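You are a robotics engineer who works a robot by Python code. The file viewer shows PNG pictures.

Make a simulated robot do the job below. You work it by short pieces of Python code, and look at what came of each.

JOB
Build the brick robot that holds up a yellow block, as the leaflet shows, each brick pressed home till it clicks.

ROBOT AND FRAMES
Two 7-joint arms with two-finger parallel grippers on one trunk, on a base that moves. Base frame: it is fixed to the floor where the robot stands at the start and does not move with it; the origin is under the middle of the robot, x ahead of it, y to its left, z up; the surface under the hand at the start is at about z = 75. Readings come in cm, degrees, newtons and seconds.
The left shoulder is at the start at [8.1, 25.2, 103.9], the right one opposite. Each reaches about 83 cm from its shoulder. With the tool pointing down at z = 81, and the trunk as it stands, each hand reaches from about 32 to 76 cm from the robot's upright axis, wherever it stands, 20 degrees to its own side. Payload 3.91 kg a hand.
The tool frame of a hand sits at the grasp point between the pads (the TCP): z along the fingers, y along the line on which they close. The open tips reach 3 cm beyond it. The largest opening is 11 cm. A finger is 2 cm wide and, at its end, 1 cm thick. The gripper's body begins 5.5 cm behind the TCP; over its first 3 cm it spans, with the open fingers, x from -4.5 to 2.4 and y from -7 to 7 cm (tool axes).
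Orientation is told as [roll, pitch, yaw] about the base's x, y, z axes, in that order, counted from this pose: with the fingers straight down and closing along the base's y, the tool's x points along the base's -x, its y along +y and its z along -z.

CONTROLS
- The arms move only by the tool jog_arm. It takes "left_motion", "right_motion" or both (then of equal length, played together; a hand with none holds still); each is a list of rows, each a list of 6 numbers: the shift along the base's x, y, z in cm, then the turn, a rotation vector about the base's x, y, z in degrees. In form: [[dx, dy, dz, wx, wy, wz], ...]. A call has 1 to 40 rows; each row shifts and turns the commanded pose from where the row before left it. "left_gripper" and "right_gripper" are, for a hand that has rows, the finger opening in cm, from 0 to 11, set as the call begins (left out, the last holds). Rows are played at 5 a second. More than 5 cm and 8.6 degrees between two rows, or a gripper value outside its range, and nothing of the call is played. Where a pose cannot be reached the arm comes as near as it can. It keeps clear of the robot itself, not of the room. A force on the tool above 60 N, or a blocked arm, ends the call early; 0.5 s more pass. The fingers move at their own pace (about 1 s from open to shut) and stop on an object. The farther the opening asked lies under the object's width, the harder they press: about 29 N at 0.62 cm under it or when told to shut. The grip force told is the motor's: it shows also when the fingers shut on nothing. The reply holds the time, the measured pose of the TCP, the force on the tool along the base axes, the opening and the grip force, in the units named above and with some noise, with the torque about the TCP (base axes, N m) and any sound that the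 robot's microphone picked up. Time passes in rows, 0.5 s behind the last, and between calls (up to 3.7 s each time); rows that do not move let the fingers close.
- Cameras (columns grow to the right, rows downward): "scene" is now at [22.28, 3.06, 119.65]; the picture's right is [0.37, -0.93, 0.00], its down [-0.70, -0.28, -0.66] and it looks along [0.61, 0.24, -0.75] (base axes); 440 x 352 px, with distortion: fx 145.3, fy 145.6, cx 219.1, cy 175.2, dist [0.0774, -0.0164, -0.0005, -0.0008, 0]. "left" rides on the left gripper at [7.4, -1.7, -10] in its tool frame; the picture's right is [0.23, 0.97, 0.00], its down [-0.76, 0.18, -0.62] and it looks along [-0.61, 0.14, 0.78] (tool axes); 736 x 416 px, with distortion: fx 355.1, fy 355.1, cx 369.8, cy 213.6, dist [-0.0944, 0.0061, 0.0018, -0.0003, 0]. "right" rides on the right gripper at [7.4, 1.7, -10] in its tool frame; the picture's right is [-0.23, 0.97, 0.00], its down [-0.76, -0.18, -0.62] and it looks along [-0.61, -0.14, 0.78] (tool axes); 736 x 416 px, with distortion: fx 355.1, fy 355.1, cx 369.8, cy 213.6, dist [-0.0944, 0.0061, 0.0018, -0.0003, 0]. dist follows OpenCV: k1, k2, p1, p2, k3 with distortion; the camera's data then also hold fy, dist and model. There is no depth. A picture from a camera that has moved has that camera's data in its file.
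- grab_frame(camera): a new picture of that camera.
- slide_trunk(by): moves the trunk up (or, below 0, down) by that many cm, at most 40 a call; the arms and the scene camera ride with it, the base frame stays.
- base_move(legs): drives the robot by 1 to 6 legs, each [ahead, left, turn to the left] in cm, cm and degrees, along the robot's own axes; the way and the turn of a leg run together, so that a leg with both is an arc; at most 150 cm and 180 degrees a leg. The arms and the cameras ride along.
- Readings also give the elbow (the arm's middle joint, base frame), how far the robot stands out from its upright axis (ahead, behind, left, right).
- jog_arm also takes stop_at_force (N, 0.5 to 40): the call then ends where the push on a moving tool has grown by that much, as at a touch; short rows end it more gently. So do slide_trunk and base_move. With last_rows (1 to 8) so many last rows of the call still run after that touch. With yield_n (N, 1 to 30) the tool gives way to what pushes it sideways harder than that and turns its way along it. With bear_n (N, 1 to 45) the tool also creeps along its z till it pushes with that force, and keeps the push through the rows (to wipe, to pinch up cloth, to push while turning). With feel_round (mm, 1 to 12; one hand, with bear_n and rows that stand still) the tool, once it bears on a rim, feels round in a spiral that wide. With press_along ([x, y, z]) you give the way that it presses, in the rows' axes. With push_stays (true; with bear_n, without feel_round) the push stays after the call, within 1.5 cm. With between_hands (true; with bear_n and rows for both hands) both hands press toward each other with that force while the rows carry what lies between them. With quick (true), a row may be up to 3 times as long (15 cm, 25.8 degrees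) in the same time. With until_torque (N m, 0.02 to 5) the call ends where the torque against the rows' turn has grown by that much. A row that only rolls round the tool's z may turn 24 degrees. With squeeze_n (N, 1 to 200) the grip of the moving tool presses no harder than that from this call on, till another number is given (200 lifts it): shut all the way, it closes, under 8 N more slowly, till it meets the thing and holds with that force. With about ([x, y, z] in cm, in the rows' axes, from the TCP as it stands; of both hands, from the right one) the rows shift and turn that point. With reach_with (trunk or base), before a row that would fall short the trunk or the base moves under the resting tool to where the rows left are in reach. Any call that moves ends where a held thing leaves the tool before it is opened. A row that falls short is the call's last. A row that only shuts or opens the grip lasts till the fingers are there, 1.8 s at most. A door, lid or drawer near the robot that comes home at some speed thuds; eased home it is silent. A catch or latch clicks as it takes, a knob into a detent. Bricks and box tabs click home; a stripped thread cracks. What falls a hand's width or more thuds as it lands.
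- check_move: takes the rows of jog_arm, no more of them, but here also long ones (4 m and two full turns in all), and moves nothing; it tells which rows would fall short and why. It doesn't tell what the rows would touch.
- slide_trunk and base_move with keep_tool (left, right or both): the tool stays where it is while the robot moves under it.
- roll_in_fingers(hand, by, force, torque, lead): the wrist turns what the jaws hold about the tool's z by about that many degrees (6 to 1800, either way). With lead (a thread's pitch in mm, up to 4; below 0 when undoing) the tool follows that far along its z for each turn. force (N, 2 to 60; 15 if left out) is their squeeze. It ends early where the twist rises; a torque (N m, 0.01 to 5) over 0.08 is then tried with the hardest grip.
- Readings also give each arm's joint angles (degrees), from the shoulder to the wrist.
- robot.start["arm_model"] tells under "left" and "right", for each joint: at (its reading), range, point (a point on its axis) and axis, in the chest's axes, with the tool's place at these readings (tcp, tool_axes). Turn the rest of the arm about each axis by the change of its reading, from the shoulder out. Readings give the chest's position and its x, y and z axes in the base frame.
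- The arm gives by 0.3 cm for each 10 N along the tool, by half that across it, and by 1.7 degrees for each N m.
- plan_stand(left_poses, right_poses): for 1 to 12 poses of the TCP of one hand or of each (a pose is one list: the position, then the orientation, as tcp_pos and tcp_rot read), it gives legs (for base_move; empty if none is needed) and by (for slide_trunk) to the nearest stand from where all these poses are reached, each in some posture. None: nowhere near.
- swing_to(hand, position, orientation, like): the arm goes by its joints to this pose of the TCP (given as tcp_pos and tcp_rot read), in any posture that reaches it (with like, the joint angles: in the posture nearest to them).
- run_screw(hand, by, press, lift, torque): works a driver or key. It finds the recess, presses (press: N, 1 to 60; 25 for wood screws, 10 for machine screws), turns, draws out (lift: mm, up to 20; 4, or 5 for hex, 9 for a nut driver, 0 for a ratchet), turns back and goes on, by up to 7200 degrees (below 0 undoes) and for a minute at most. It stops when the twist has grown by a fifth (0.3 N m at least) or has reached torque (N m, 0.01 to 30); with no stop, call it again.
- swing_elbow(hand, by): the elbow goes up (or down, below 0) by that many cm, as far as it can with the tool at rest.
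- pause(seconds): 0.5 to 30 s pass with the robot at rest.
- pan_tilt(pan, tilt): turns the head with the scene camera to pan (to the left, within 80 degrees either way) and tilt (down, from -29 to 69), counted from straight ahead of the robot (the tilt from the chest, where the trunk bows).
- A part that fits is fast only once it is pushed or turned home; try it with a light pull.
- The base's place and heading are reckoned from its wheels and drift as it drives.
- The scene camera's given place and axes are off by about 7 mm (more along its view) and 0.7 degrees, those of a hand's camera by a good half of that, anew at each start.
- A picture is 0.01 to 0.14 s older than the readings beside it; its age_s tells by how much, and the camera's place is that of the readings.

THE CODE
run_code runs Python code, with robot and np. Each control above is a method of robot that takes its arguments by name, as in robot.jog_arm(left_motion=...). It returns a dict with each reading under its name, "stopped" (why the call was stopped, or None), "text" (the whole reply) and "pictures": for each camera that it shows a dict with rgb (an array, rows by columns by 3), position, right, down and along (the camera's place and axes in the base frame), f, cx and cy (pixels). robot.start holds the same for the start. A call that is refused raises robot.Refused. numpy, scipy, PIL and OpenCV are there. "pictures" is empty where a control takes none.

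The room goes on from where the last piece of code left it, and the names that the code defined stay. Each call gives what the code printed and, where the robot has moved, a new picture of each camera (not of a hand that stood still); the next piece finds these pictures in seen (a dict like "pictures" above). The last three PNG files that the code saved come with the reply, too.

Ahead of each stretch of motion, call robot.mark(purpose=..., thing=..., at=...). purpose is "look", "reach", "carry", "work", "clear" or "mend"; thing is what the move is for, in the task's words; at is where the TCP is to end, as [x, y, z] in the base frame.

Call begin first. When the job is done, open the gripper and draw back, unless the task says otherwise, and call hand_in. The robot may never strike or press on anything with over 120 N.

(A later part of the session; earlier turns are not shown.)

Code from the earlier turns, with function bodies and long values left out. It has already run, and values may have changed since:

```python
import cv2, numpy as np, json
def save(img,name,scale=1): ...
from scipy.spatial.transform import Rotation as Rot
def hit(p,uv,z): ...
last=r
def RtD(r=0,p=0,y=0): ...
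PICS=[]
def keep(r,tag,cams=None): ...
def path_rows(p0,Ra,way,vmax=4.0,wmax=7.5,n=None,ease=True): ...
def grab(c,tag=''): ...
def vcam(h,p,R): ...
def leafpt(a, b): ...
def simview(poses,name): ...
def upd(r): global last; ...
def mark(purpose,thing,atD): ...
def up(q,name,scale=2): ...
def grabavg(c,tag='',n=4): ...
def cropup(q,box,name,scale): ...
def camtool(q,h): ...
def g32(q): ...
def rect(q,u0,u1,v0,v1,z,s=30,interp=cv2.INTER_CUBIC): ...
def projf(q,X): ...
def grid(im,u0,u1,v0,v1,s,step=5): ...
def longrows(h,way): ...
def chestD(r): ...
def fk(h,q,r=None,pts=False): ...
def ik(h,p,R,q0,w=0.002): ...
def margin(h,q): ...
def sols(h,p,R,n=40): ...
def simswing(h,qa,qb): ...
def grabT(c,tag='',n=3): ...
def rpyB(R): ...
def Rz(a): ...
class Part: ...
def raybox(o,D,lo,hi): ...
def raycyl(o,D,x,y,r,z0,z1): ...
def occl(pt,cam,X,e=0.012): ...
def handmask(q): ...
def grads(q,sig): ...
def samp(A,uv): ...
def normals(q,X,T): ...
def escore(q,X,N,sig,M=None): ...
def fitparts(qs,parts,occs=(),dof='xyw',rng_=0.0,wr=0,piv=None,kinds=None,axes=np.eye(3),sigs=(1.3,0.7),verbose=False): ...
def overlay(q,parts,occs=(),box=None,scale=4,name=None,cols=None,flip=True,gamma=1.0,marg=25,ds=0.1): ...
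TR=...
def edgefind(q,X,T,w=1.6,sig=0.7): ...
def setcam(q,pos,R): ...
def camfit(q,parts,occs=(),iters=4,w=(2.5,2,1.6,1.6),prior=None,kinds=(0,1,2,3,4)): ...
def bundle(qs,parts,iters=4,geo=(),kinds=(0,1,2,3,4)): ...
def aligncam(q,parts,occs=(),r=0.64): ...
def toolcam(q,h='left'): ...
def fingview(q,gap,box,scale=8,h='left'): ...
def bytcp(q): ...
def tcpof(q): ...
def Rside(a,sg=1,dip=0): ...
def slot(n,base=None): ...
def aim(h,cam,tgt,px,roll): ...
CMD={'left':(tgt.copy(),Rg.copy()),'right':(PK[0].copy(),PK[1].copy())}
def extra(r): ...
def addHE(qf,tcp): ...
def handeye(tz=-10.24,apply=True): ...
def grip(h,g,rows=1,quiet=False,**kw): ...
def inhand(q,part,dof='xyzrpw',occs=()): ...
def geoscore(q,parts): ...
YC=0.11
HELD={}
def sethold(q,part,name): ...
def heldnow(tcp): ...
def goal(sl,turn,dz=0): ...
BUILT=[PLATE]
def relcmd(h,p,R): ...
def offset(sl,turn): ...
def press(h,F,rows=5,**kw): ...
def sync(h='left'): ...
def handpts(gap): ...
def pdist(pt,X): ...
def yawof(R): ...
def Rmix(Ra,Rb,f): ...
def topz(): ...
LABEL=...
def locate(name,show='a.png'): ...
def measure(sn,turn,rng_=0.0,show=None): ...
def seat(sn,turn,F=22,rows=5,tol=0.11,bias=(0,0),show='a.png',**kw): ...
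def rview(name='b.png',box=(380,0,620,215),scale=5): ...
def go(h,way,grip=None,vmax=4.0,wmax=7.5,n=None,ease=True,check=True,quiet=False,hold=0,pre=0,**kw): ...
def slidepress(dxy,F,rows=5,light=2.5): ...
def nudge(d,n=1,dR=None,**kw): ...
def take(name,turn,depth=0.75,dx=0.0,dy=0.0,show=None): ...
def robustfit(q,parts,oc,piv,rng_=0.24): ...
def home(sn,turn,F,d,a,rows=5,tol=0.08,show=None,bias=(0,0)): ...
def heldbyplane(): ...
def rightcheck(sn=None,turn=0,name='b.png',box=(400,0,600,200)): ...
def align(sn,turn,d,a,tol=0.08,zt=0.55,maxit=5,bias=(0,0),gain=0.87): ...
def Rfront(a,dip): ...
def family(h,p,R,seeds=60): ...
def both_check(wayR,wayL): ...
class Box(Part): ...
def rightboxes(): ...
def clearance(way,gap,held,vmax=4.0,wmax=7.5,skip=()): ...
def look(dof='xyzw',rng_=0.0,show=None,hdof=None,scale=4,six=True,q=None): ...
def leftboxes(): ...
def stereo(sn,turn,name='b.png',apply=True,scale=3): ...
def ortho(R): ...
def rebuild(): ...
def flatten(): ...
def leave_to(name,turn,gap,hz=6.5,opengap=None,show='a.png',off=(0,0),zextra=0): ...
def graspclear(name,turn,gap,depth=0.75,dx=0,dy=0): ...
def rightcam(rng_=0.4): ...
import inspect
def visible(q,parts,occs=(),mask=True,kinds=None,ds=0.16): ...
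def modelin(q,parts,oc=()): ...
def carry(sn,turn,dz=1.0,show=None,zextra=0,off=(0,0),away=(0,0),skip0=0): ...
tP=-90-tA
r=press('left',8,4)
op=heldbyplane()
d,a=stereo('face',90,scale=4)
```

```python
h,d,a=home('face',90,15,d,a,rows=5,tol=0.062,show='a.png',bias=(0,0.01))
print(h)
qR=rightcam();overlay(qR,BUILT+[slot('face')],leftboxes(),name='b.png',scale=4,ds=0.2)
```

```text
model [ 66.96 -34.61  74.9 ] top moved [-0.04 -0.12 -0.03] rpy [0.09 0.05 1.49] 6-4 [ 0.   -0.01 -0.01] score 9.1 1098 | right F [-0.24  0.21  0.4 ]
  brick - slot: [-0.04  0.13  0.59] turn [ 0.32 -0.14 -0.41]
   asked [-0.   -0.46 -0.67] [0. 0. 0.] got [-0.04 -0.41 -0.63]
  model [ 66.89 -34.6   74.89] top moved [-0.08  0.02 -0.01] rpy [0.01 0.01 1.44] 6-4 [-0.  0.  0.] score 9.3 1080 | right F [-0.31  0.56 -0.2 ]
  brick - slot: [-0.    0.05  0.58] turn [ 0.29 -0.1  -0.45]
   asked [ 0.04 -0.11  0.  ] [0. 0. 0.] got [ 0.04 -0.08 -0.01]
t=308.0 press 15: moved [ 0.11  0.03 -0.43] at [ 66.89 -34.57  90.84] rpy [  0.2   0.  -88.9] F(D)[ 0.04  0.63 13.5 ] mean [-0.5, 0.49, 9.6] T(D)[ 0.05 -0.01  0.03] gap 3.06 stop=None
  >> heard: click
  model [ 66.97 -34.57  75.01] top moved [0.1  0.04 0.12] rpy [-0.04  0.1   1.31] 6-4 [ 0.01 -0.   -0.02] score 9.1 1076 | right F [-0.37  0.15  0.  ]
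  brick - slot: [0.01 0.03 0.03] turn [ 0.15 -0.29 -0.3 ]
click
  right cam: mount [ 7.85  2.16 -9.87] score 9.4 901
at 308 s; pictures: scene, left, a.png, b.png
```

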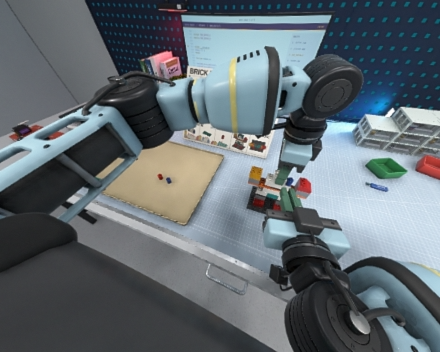

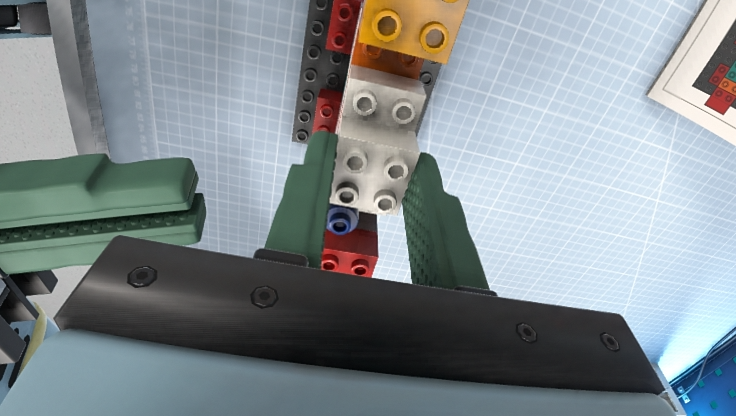

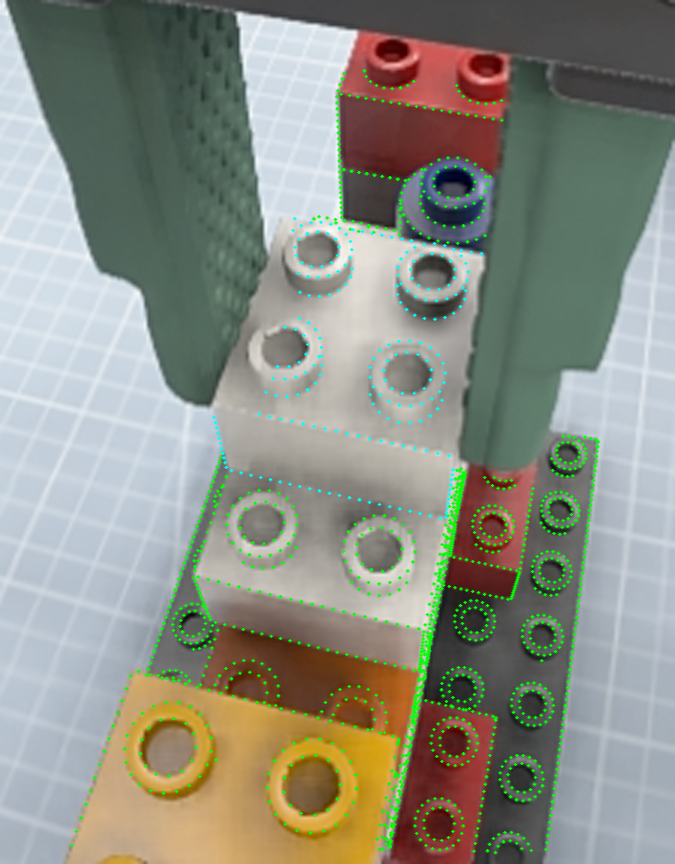

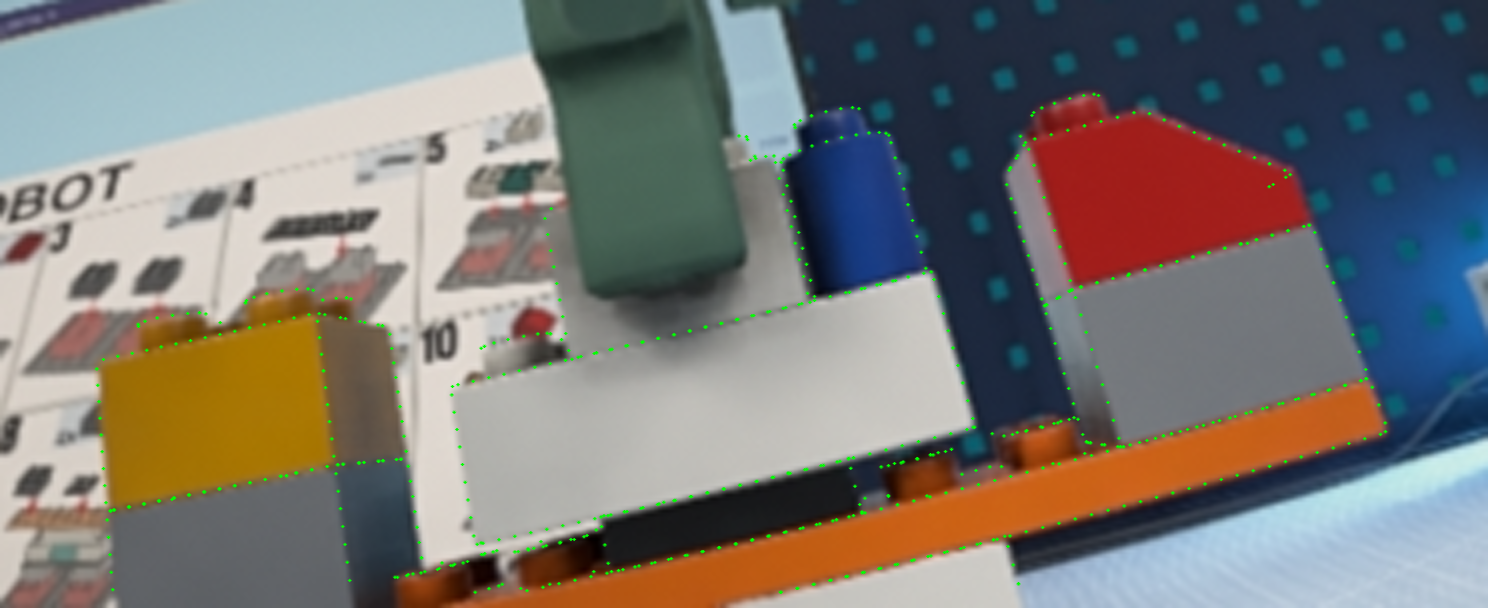

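```python
BUILT.append(slot('face'));flatten()
tB=-88.6-TR['blueB'].yaw
print(graspclear('blueB',tB,4.1,0.8,dx=-0.45))
s=leave_to('blueB',tB,4.1,hz=6.5,off=(-0.45,0),zextra=0.3)
```

```text
{}
clear [ 0.5  1.1  1.8  2.9  3.2  5.3  8.4 11.5 10.6  7.1  4.3  2.5  1.8]
t=312.2 left at [61.36  2.17 81.84] rpy [  0.1   0.2 -88.3] err [-0.19  0.11 -0.02] F(D)[-0.49 -0.67 -0.1 ] gap 4.15 grip 0.1 elbow z 101.14
  tray shift [0.   0.17 0.13] score 7.8; blueB own shift [-0. -0.  0.] 0.0 score 8.0 n 90 -> [61.67  1.79 75.49] 0.2
at 312 s; pictures: scene, left, a.png
```

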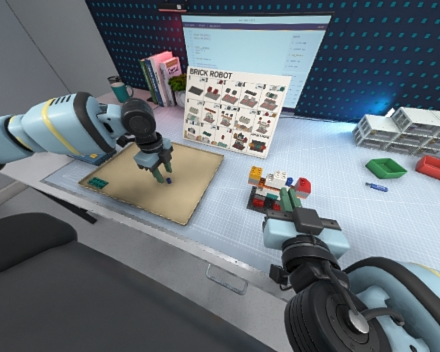

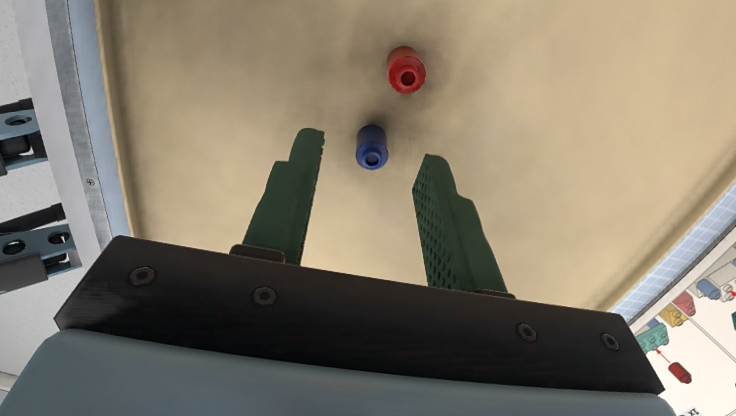

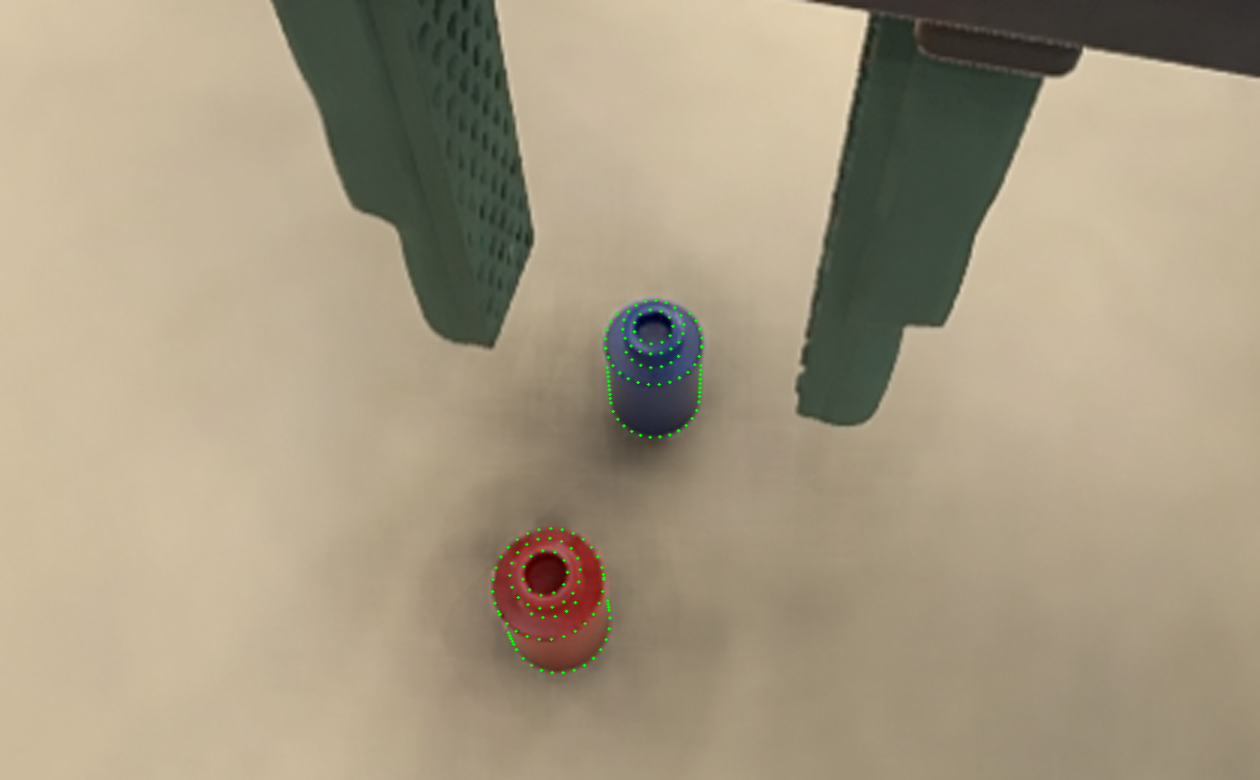

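```python
q=bytcp([p for p in PICS if p['cam']=='left'][-1])
for n in('blueB','redR'):
    pt=TR[n];v=pt.c-q['position'];pt.c=pt.c+v*((75.33-pt.c[2])/v[2]);fitparts(q,[pt],[],'xy');print(n,pt.c)
def take2(name,turn,depth,dx,lim,gapdown=None,show=None):
    sync();pt=TR[name];Rg=RtD(0,0,pt.yaw+turn);tg=pt.c+[0,0,3+depth]-Rg@[dx,YC,0]
    mark('reach',LABEL[name],tg);p0,Ra=CMD['left']
    if np.degrees(Rot.from_matrix(Rg@Ra.T).magnitude())<0.6: Rg=Ra
    way=[(tg,Rg)]
    if np.linalg.norm((tg-p0)[:2])>0.25 and p0[2]-tg[2]>2: way=[(np.r_[tg[:2],p0[2]-0.8],Rg)]+way
    r=go('left',way,vmax=0.55,ease=False,stop_at_force=6,grip=gapdown)
    assert not r['stopped']
    def fit():
        q=bytcp(grabT('left','around '+name));x=pt.copy();fitparts(q,[x],[],'xy',rng_=0.4);p,R=q['tcp'];return q,x,R.T@(x.c-p),R
    q,x,o,R=fit();print('  before grip',o)
    if not(lim[0]<=o[0]<=lim[1]) or abs(o[1]-YC)>0.3:
        nudge(R@[o[0]-dx,o[1]-YC,0],stop_at_force=4);q,x,o,R=fit();print('  before grip',o)
    grip('left',0)
    q=bytcp(grabT('left','gripped '+name));p,R=q['tcp'];x.c=x.c+R[:,1]*(YC-(R.T@(x.c-p))[1])
    s=fitparts(q,[x],[],'xy',rng_=0.24);o=R.T@(x.c-p)
    HELD.update(part=x,o=o,Rr=R.T@x.R,name=name,label=LABEL[name],qg=q,near=[]);del TR[name]
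    print('  held',name,'o',o,'score',s)
    if show: overlay(q,[x],[],name=show,marg=40,scale=4,gamma=0.8)
take2('blueB',tB,0.85,-0.5,(-0.68,-0.36),gapdown=2.9,show='a.png')
```

```text
blueB [61.7   1.7  75.33]
redR [62.09  5.75 75.33]
t=313.6 left at [61.94  2.08 79.11] rpy [ -0.1   0.4 -88.4] err [ 0.36 -0.12 -0.07] F(D)[-0.04  0.45  0.4 ] gap 2.92 grip 0.1 elbow z 100.53
  before grip [-0.28 -0.09  3.78]
  before grip [-0.53  0.1   3.75]
t=314.8 left grip-> gap 1.44 force 28.6 at [61.71  2.3  79.08] rpy [ -0.1   0.4 -88.4] F(D)[ 0.06 -0.13  0.3 ] stop=None
  held blueB o [-0.53  0.11  3.75] score (np.float64(8.064529455666527), 40)
at 315 s; pictures: scene, left, a.png
```

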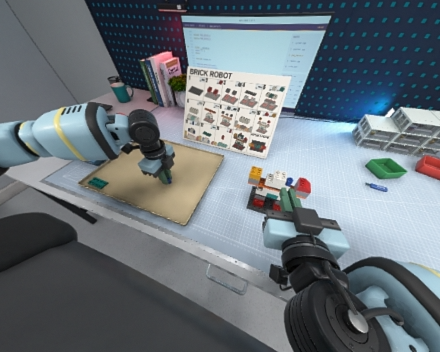

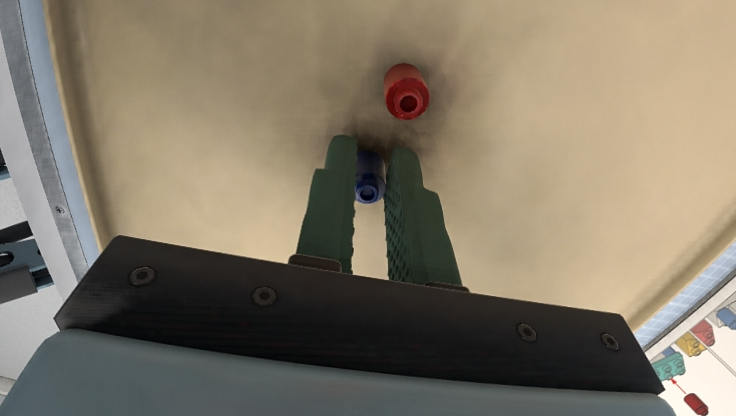

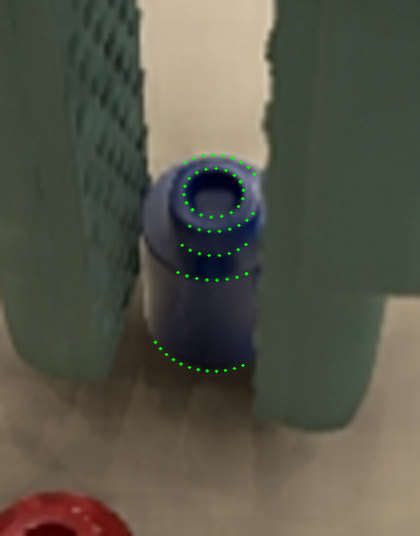

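```python
tP=-90-tB
d,a=carry('eyeL',tP,dz=1.1,show='a.png',off=(0,0.36))
o0=HELD['o'].copy()
d,a=stereo('eyeL',tP,scale=4)
```

```text
clear [ 1.7  2.4  4.7  8.2 12.2 15.3 12.   8.3  4.6  2.2  2.   1.1  0.4]
t=317.9 left at [ 66.07 -31.36  92.14] rpy [ -0.1   0.4 -88.2] err [ 0.05 -0.04  0.12] F(D)[0.11 0.28 0.4 ] gap 1.43 grip 29.1 elbow z 107.24
  model [ 67.05 -34.48  74.95] top moved [ 0.11  0.07 -0.06] rpy [0.04 0.22 1.57] 6-4 [ 0.03 -0.01 -0.05] score 8.3 1324 | right F [-0.28 -0.43 -0.1 ]
  brick - slot: [-0.05  0.24  1.28] turn [-0.03 -0.23  0.01]
  right cam: mount [ 7.85  2.09 -9.87] score 9.0 979
  stereo: along the left view by 0.02 -> shift [ 0.   -0.01 -0.02] score 10.7 51 rest [0. 0. 0.]
  brick - slot: [-0.04  0.23  1.26] turn [-0.03 -0.23  0.01]
at 318 s; pictures: scene, left, a.png, b.png
```

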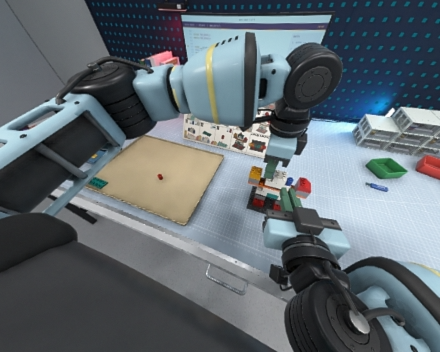

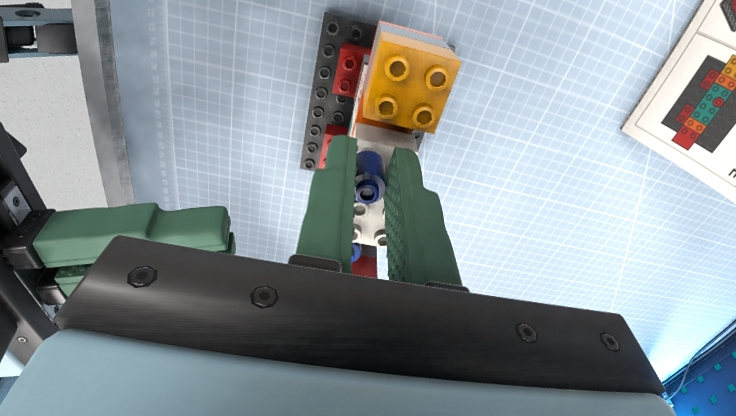

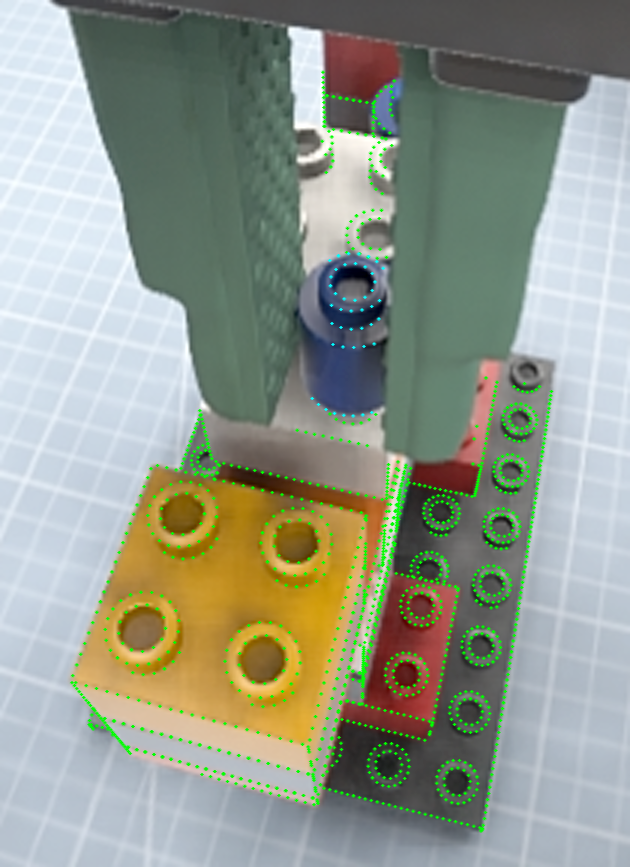

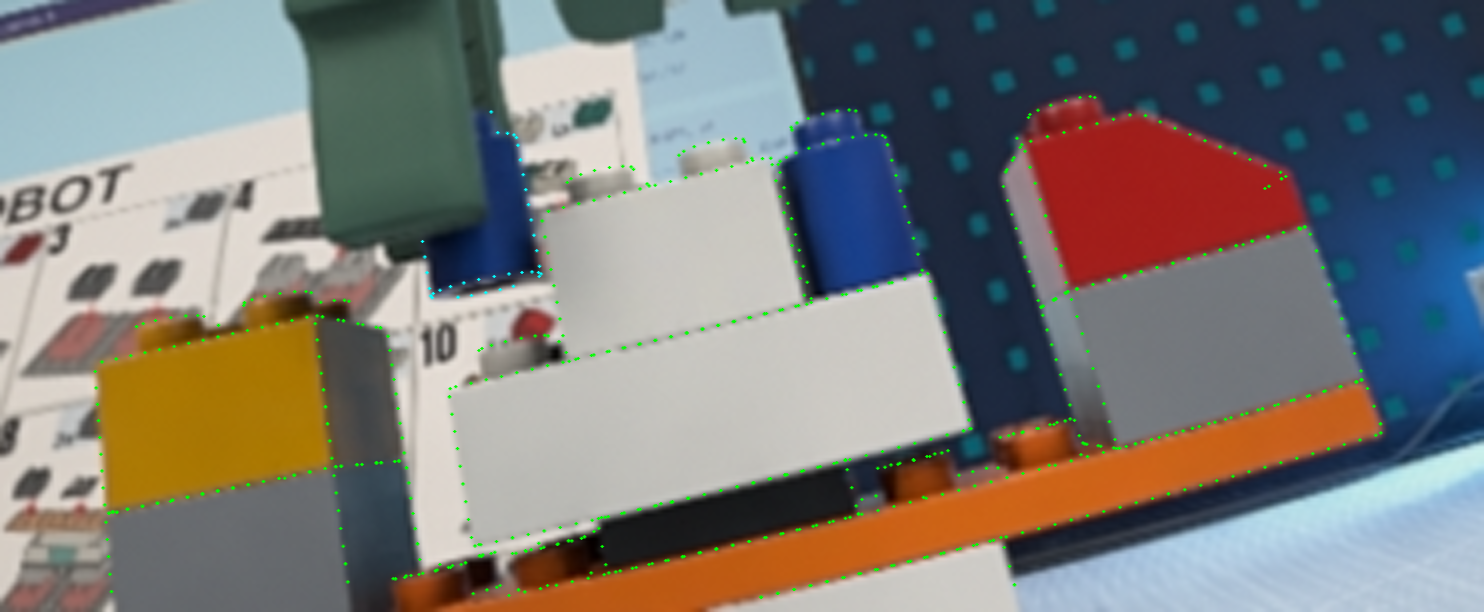

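```python
h,d,a=home('eyeL',tP,9,d,a,rows=6,tol=0.064,show='a.png',bias=(0,0.0))
print(h)
qR=rightcam();overlay(qR,BUILT+[slot('eyeL')],leftboxes(),name='b.png',scale=4,ds=0.2)
```

```text
model [ 67.04 -34.51  74.89] top moved [-0.02 -0.01 -0.06] rpy [-0.07  0.17  1.29] 6-4 [ 0.01 -0.   -0.03] score 8.2 1294 | right F [ 0.13  0.06 -0.5 ]
  brick - slot: [-0.06  0.03  0.62] turn [-0.02 -0.27 -0.01]
   asked [ 0.04 -0.2  -0.71] [0. 0. 0.] got [-0.02 -0.2  -0.64]
  model [ 67.09 -34.49  75.  ] top moved [0.04 0.02 0.11] rpy [-0.07  0.14  1.47] 6-4 [ 0.01 -0.   -0.03] score 8.1 1280 | right F [-0.84 -0.74  1.1 ]
  brick - slot: [0.03 0.07 0.52] turn [-0.02 -0.24  0.01]
   asked [ 0.06 -0.03  0.  ] [0. 0. 0.] got [ 0.1   0.04 -0.1 ]
  model [ 67.09 -34.49  75.  ] top moved [-0.01  0.    0.  ] rpy [-0.09  0.14  1.44] 6-4 [ 0.01 -0.01 -0.03] score 8.0 1285 | right F [-0.65  0.26 -0.8 ]
  brick - slot: [0.02 0.07 0.5 ] turn [-0.   -0.24  0.04]
   asked [-0.03 -0.06  0.  ] [0. 0. 0.] got [-0.01  0.   -0.01]
  model [ 67.   -34.61  74.89] top moved [-0.1  -0.14 -0.11] rpy [0.02 0.08 1.82] 6-4 [ 0.01 -0.   -0.02] score 8.2 1286 | right F [ 0.09 -0.04  0.1 ]
  brick - slot: [-0.02 -0.    0.51] turn [-0.01 -0.28 -0.34]
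   asked [-0.02 -0.06  0.  ] [0. 0. 0.] got [-0.04 -0.08  0.01]
t=321.8 press 9: moved [-0.02  0.15 -0.5 ] at [ 65.97 -31.58  90.83] rpy [  0.1   0.3 -88.3] F(D)[-0.83  0.34  8.7 ] mean [-0.03, 0.58, 5.39] T(D)[ 0.04  0.04 -0.01] gap 1.43 stop=None
  >> heard: click
  model [ 66.95 -34.51  74.88] top moved [-0.04  0.11 -0.02] rpy [0.01 0.11 1.83] 6-4 [ 0.01 -0.   -0.02] score 8.4 1254 | right F [-0.59  0.13  0.6 ]
  brick - slot: [0.01 0.03 0.03] turn [-0.1  -0.32 -0.35]
click
  right cam: mount [ 7.92  2.2  -9.89] score 9.1 949
at 322 s; pictures: scene, left, a.png, b.png
```

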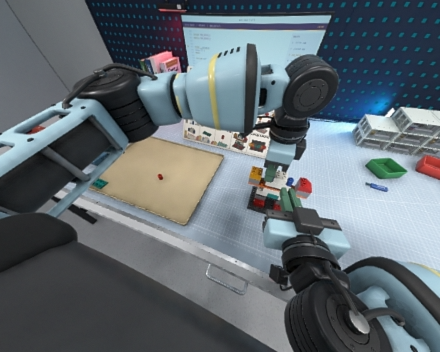

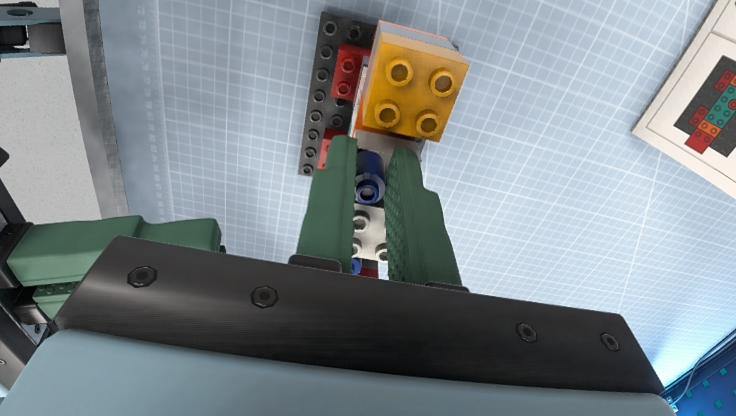

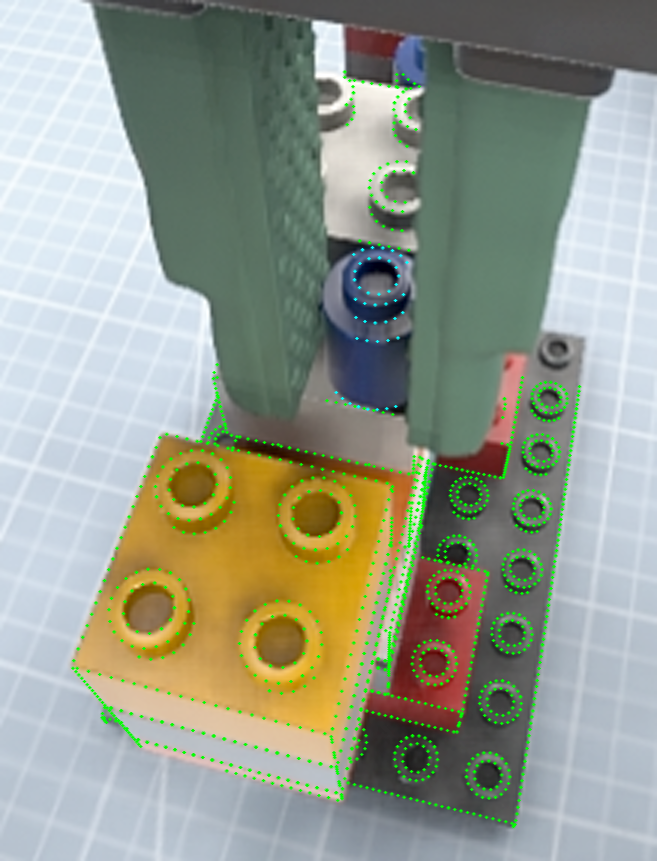

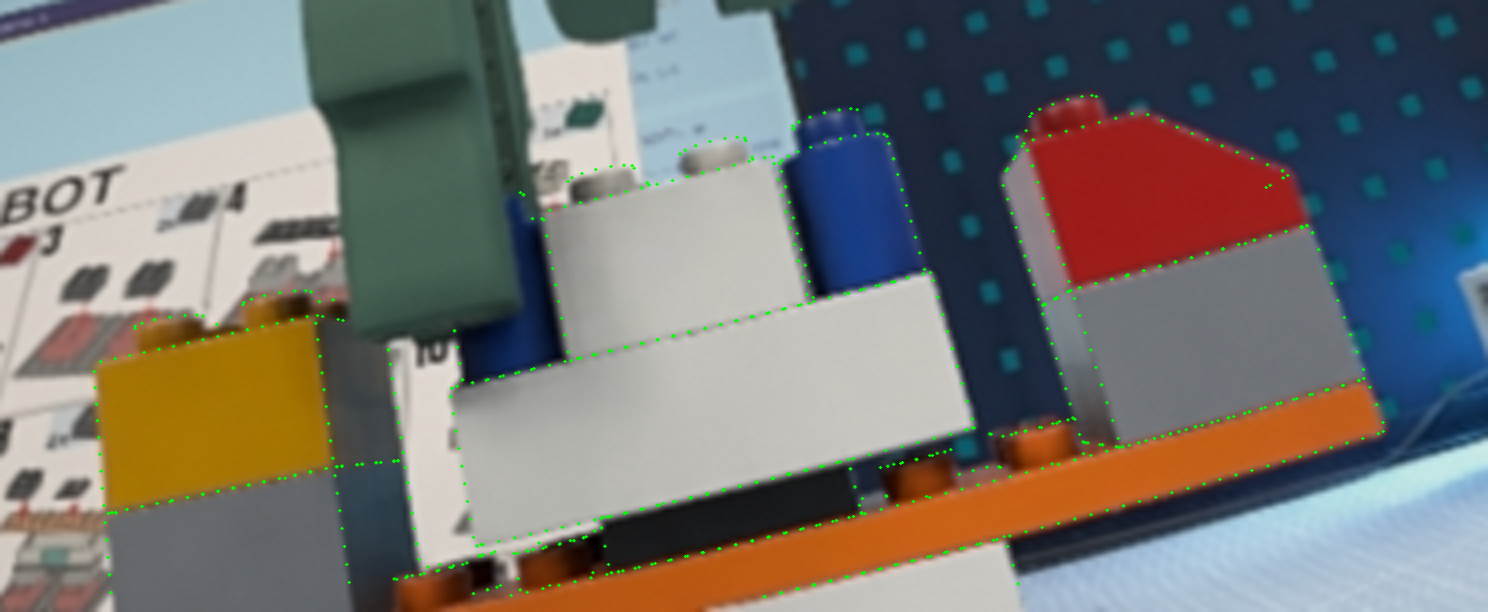

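```python
BUILT.append(slot('eyeL'));flatten()
print([ (i,p.get('tag')) for i,p in enumerate(PICS) if p['cam']=='left' and ('yellow' in str(p.get('tag')) or 'dark' in str(p.get('tag')) or 'slope' in str(p.get('tag')))])
qs=[bytcp(p) for p in PICS if p['cam']=='left' and 'yellow' in str(p.get('tag'))]
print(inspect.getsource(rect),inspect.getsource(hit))
outs=[]
for q in qs:
    pt=TR['tealP'].copy();s=fitparts(q,[pt],[],'xyw',rng_=0.4);print(pt.c,pt.yaw,s,q['position'])
    x0,y0,x1,y1=400,60,680,260
    im=cv2.resize(q['rgb'][y0:y1,x0:x1],None,fx=4,fy=4,interpolation=cv2.INTER_CUBIC)
    outs.append(np.ascontiguousarray(im[::-1,::-1]))
save(outs[0],'a.png');save(outs[1],'b.png')
```

```text
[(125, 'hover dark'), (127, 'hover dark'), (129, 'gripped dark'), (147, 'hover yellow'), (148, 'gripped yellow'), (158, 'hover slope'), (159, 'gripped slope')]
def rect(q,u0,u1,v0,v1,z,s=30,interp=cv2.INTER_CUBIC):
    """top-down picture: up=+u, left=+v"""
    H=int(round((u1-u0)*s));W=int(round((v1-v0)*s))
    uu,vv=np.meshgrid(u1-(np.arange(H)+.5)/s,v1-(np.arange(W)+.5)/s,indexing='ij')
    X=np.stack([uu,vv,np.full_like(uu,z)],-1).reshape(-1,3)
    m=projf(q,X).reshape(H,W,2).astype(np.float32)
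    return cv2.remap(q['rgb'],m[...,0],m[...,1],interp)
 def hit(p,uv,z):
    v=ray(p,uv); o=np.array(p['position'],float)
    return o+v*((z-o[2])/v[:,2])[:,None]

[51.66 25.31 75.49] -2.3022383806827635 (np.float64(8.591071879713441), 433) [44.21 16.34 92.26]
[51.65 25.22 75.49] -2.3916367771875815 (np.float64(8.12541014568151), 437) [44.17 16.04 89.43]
at 322 s; pictures: a.png, b.png
```

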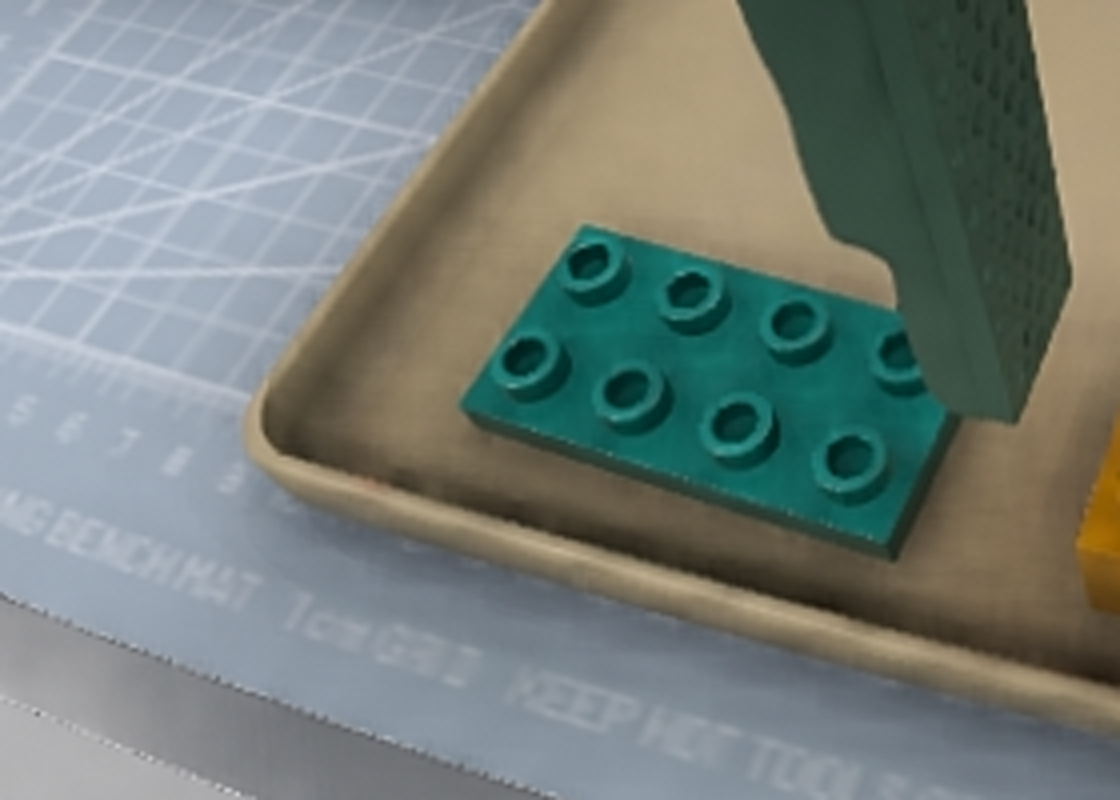

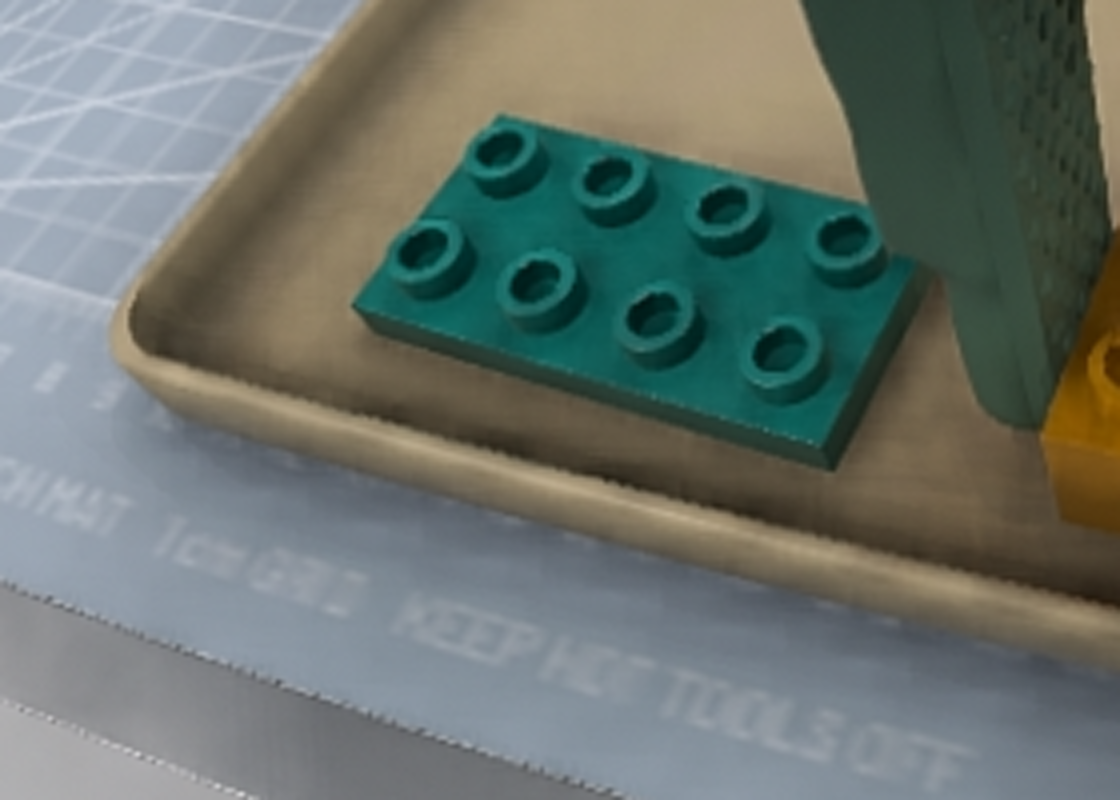

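```python
def gridrect(q,u0,u1,v0,v1,z,s=50):
    im=rect(q,u0,u1,v0,v1,z,s).copy()
    for u in np.arange(np.ceil(u0),u1):
        y=int((u1-u)*s);cv2.line(im,(0,y),(25,y),(255,0,0),1);cv2.line(im,(im.shape[1]-25,y),(im.shape[1],y),(255,0,0),1);cv2.putText(im,str(int(u)),(28,y+4),0,0.45,(255,0,0),1)
        for v in np.arange(np.ceil(v0),v1): cv2.circle(im,(int((v1-v)*s),y),1,(255,0,0),-1)
    for v in np.arange(np.ceil(v0),v1):
        x=int((v1-v)*s);cv2.putText(im,str(int(v)),(x-8,14),0,0.45,(255,0,0),1)
    return im
A=[gridrect(q,46.5,54.5,19,32,76.0) for q in qs]
qd=[bytcp(PICS[i]) for i in(127,129)]
Bm=[gridrect(q,46.5,54.5,6,19,76.0) for q in qd]
save(np.vstack([np.hstack([A[0],Bm[0]]),np.hstack([A[1],Bm[1]])]),'a.png')
print([q['position'] for q in qd])
```

```text
[array([55.22, 20.42, 90.9 ]), array([55.35, 20.26, 88.7 ])]
at 322 s; pictures: a.png
```

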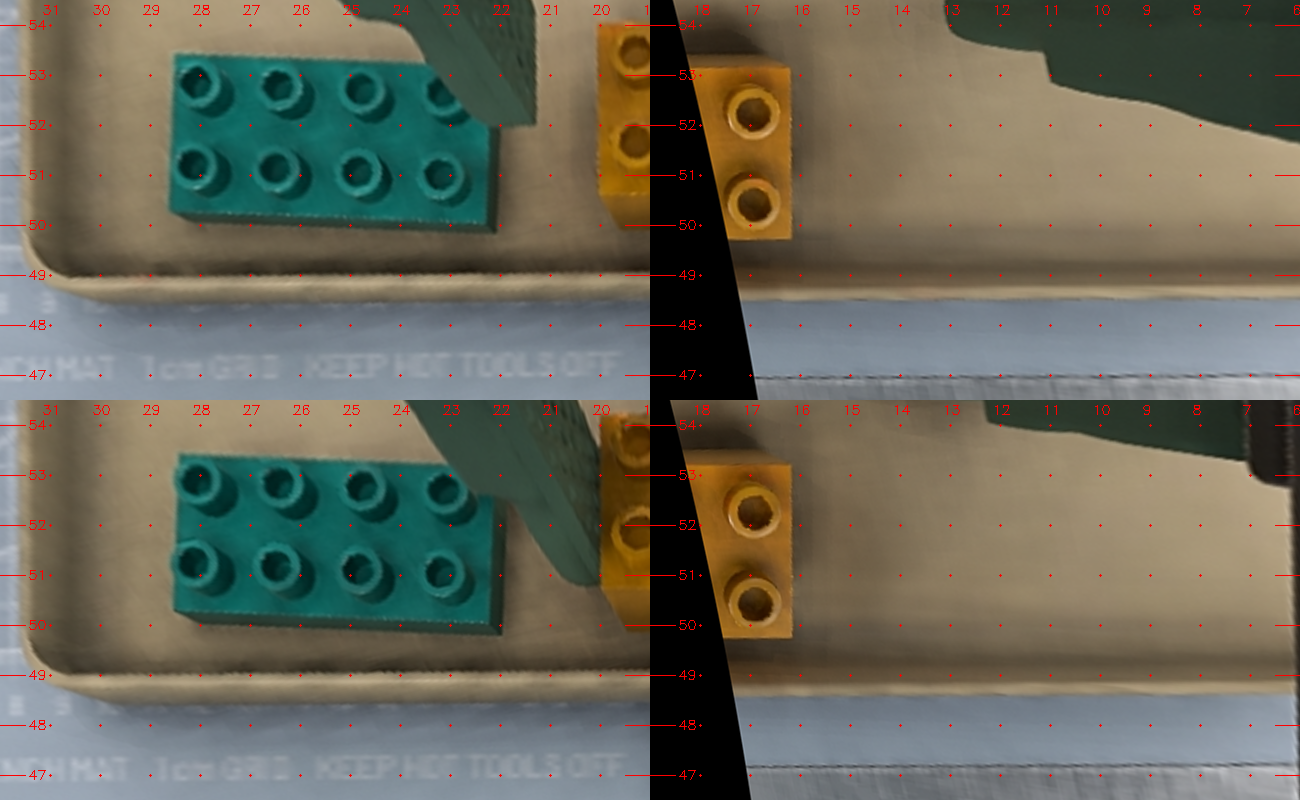

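```python
sync();p0,Ra=CMD['left'];pt=TR['tealP'];pt.c[2]=75.33;sl=slot('cap')
for yw in(0,-180):
    Rg=RtD(0,0,pt.yaw+yw);Rp=RtD(0,0,sl.yaw+yw)
    way=[(p0+[0,0,5],Ra),(np.array([58,0,90.]),Rmix(Ra,Rg,0.6)),(pt.c+[0,0,6],Rg),(pt.c+[0,0,3.14],Rg),(pt.c+[0,0,8],Rg),(np.array([62,-15,95.]),Rp),(sl.c+[0,0,6],Rp),(sl.c+[0,0,3.14],Rp),(sl.c+[0,0,2.0],Rp)]
    print(yw,robot.check_move(left_motion=longrows('left',way))['text'])
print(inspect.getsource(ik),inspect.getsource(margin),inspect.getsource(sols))
print(last['left_joint angles'],[j['range'] for j in robot.start['arm_model']['left']['joints']] if 'joints' in robot.start['arm_model']['left'] else robot.start['arm_model']['left'].keys())
```

```text
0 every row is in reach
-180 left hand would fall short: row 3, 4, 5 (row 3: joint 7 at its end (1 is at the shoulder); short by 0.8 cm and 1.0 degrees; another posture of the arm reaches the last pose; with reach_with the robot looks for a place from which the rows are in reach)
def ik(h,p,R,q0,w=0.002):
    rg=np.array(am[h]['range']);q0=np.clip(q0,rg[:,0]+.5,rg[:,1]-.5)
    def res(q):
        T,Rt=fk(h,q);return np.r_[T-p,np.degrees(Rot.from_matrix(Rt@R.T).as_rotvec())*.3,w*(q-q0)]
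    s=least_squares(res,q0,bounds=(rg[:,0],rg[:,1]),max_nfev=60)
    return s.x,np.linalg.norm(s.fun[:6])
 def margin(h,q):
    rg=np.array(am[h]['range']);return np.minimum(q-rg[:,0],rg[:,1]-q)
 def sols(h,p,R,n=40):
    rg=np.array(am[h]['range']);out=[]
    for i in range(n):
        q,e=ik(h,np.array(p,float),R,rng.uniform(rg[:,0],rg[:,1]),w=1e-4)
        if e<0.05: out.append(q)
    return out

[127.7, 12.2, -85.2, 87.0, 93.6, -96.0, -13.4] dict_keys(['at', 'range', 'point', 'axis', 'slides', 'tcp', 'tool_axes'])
at 322 s; pictures: scene
```

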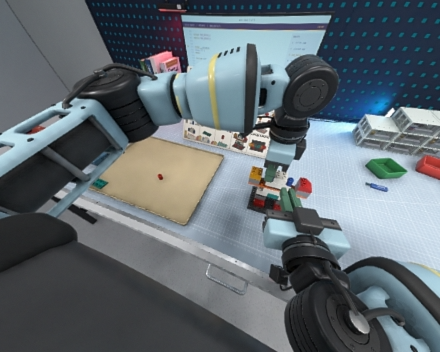

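```python
src=inspect.getsource(leave_to).replace("off=(0,0),zextra=0):","off=(0,0),zextra=0,away=(0,0)):").replace("way=[(np.r_[p0[:2],p0[2]+2.6],Ra)]","way=[(np.r_[p0[:2]+away,p0[2]+2.6],Ra)]").replace("way.append((np.r_[p0[:2],zs-0.6],Ra))","way.append((np.r_[p0[:2]+away,zs-0.6],Ra))")
exec(src,globals())
print(graspclear('tealP',0,7.3,0.14))
s=leave_to('tealP',0,7.3,hz=6.5,away=np.array([0,0.35]))
```

```text
{'tealP': np.float64(0.55)}
clear [0.4 0.5 0.8]
t=323.7 left at [ 65.9  -31.37  93.51] rpy [  0.1   0.4 -88.3] err [-0.08 -0.14  0.08] F(D)[-0.33  0.24 -0.9 ] gap 2.64 grip 0.1 elbow z 107.74
clear [ 2.2  2.3  2.6  4.1  6.9  9.5 12.3 14.9 12.8 10.9  9.8  9.6 10.   8.5  6.4  5.2  4.1  2.6  1.3]
t=328.1 left at [51.73 25.38 80.59] rpy [-0.2 -0.5 -2.6] err [-0.17  0.11  0.04] F(D)[-0.65  0.26 -0.1 ] gap 7.3 grip 0.0 elbow z 103.96
  tray shift [-0.16  0.06 -0.02] score 8.4; tealP own shift [0. 0. 0.] -0.0 score 8.4 n 436 -> [51.75 25.45 75.31] -2.3
at 328 s; pictures: scene, left, a.png
```

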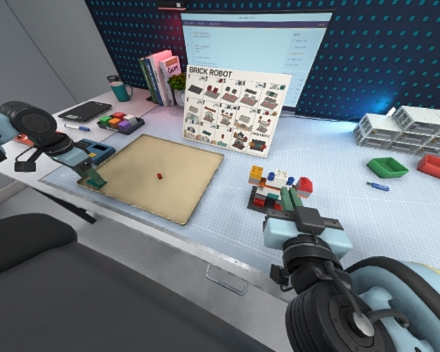

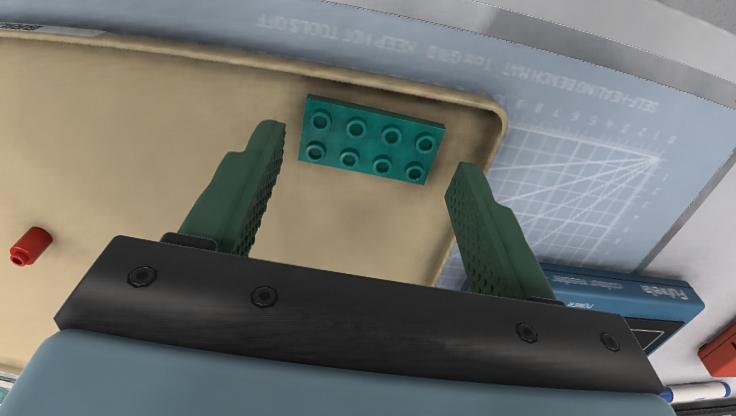

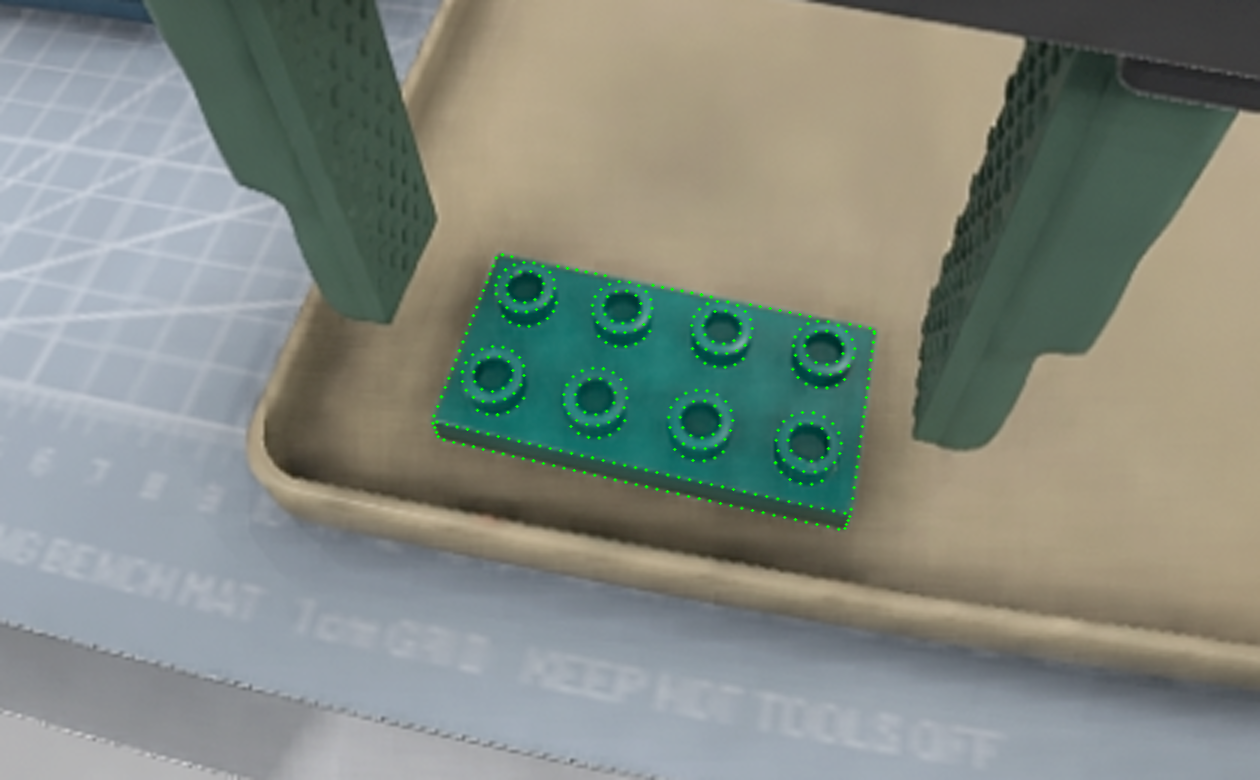

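```python
take('tealP',0,depth=0.12,show='a.png')
```

```text
t=329.4 left at [52.06 25.19 78.43] rpy [ 0.1  0.2 -2.2] err [ 0.32 -0.14 -0.  ] F(D)[ 1.02 -0.41  0.4 ] gap 7.3 grip 0.2 elbow z 103.45
t=330.3 left grip-> gap 6.28 force 29.4 at [52.05 25.21 78.42] rpy [ 0.1  0.2 -2.2] F(D)[-0.45 -0.57 -0.7 ] stop=None
  held tealP o [0.23 0.11 3.13] dz fit -0.02 rel [-0.01 -0.2   0.1 ] score 7.8
at 330 s; pictures: scene, left, a.png
```

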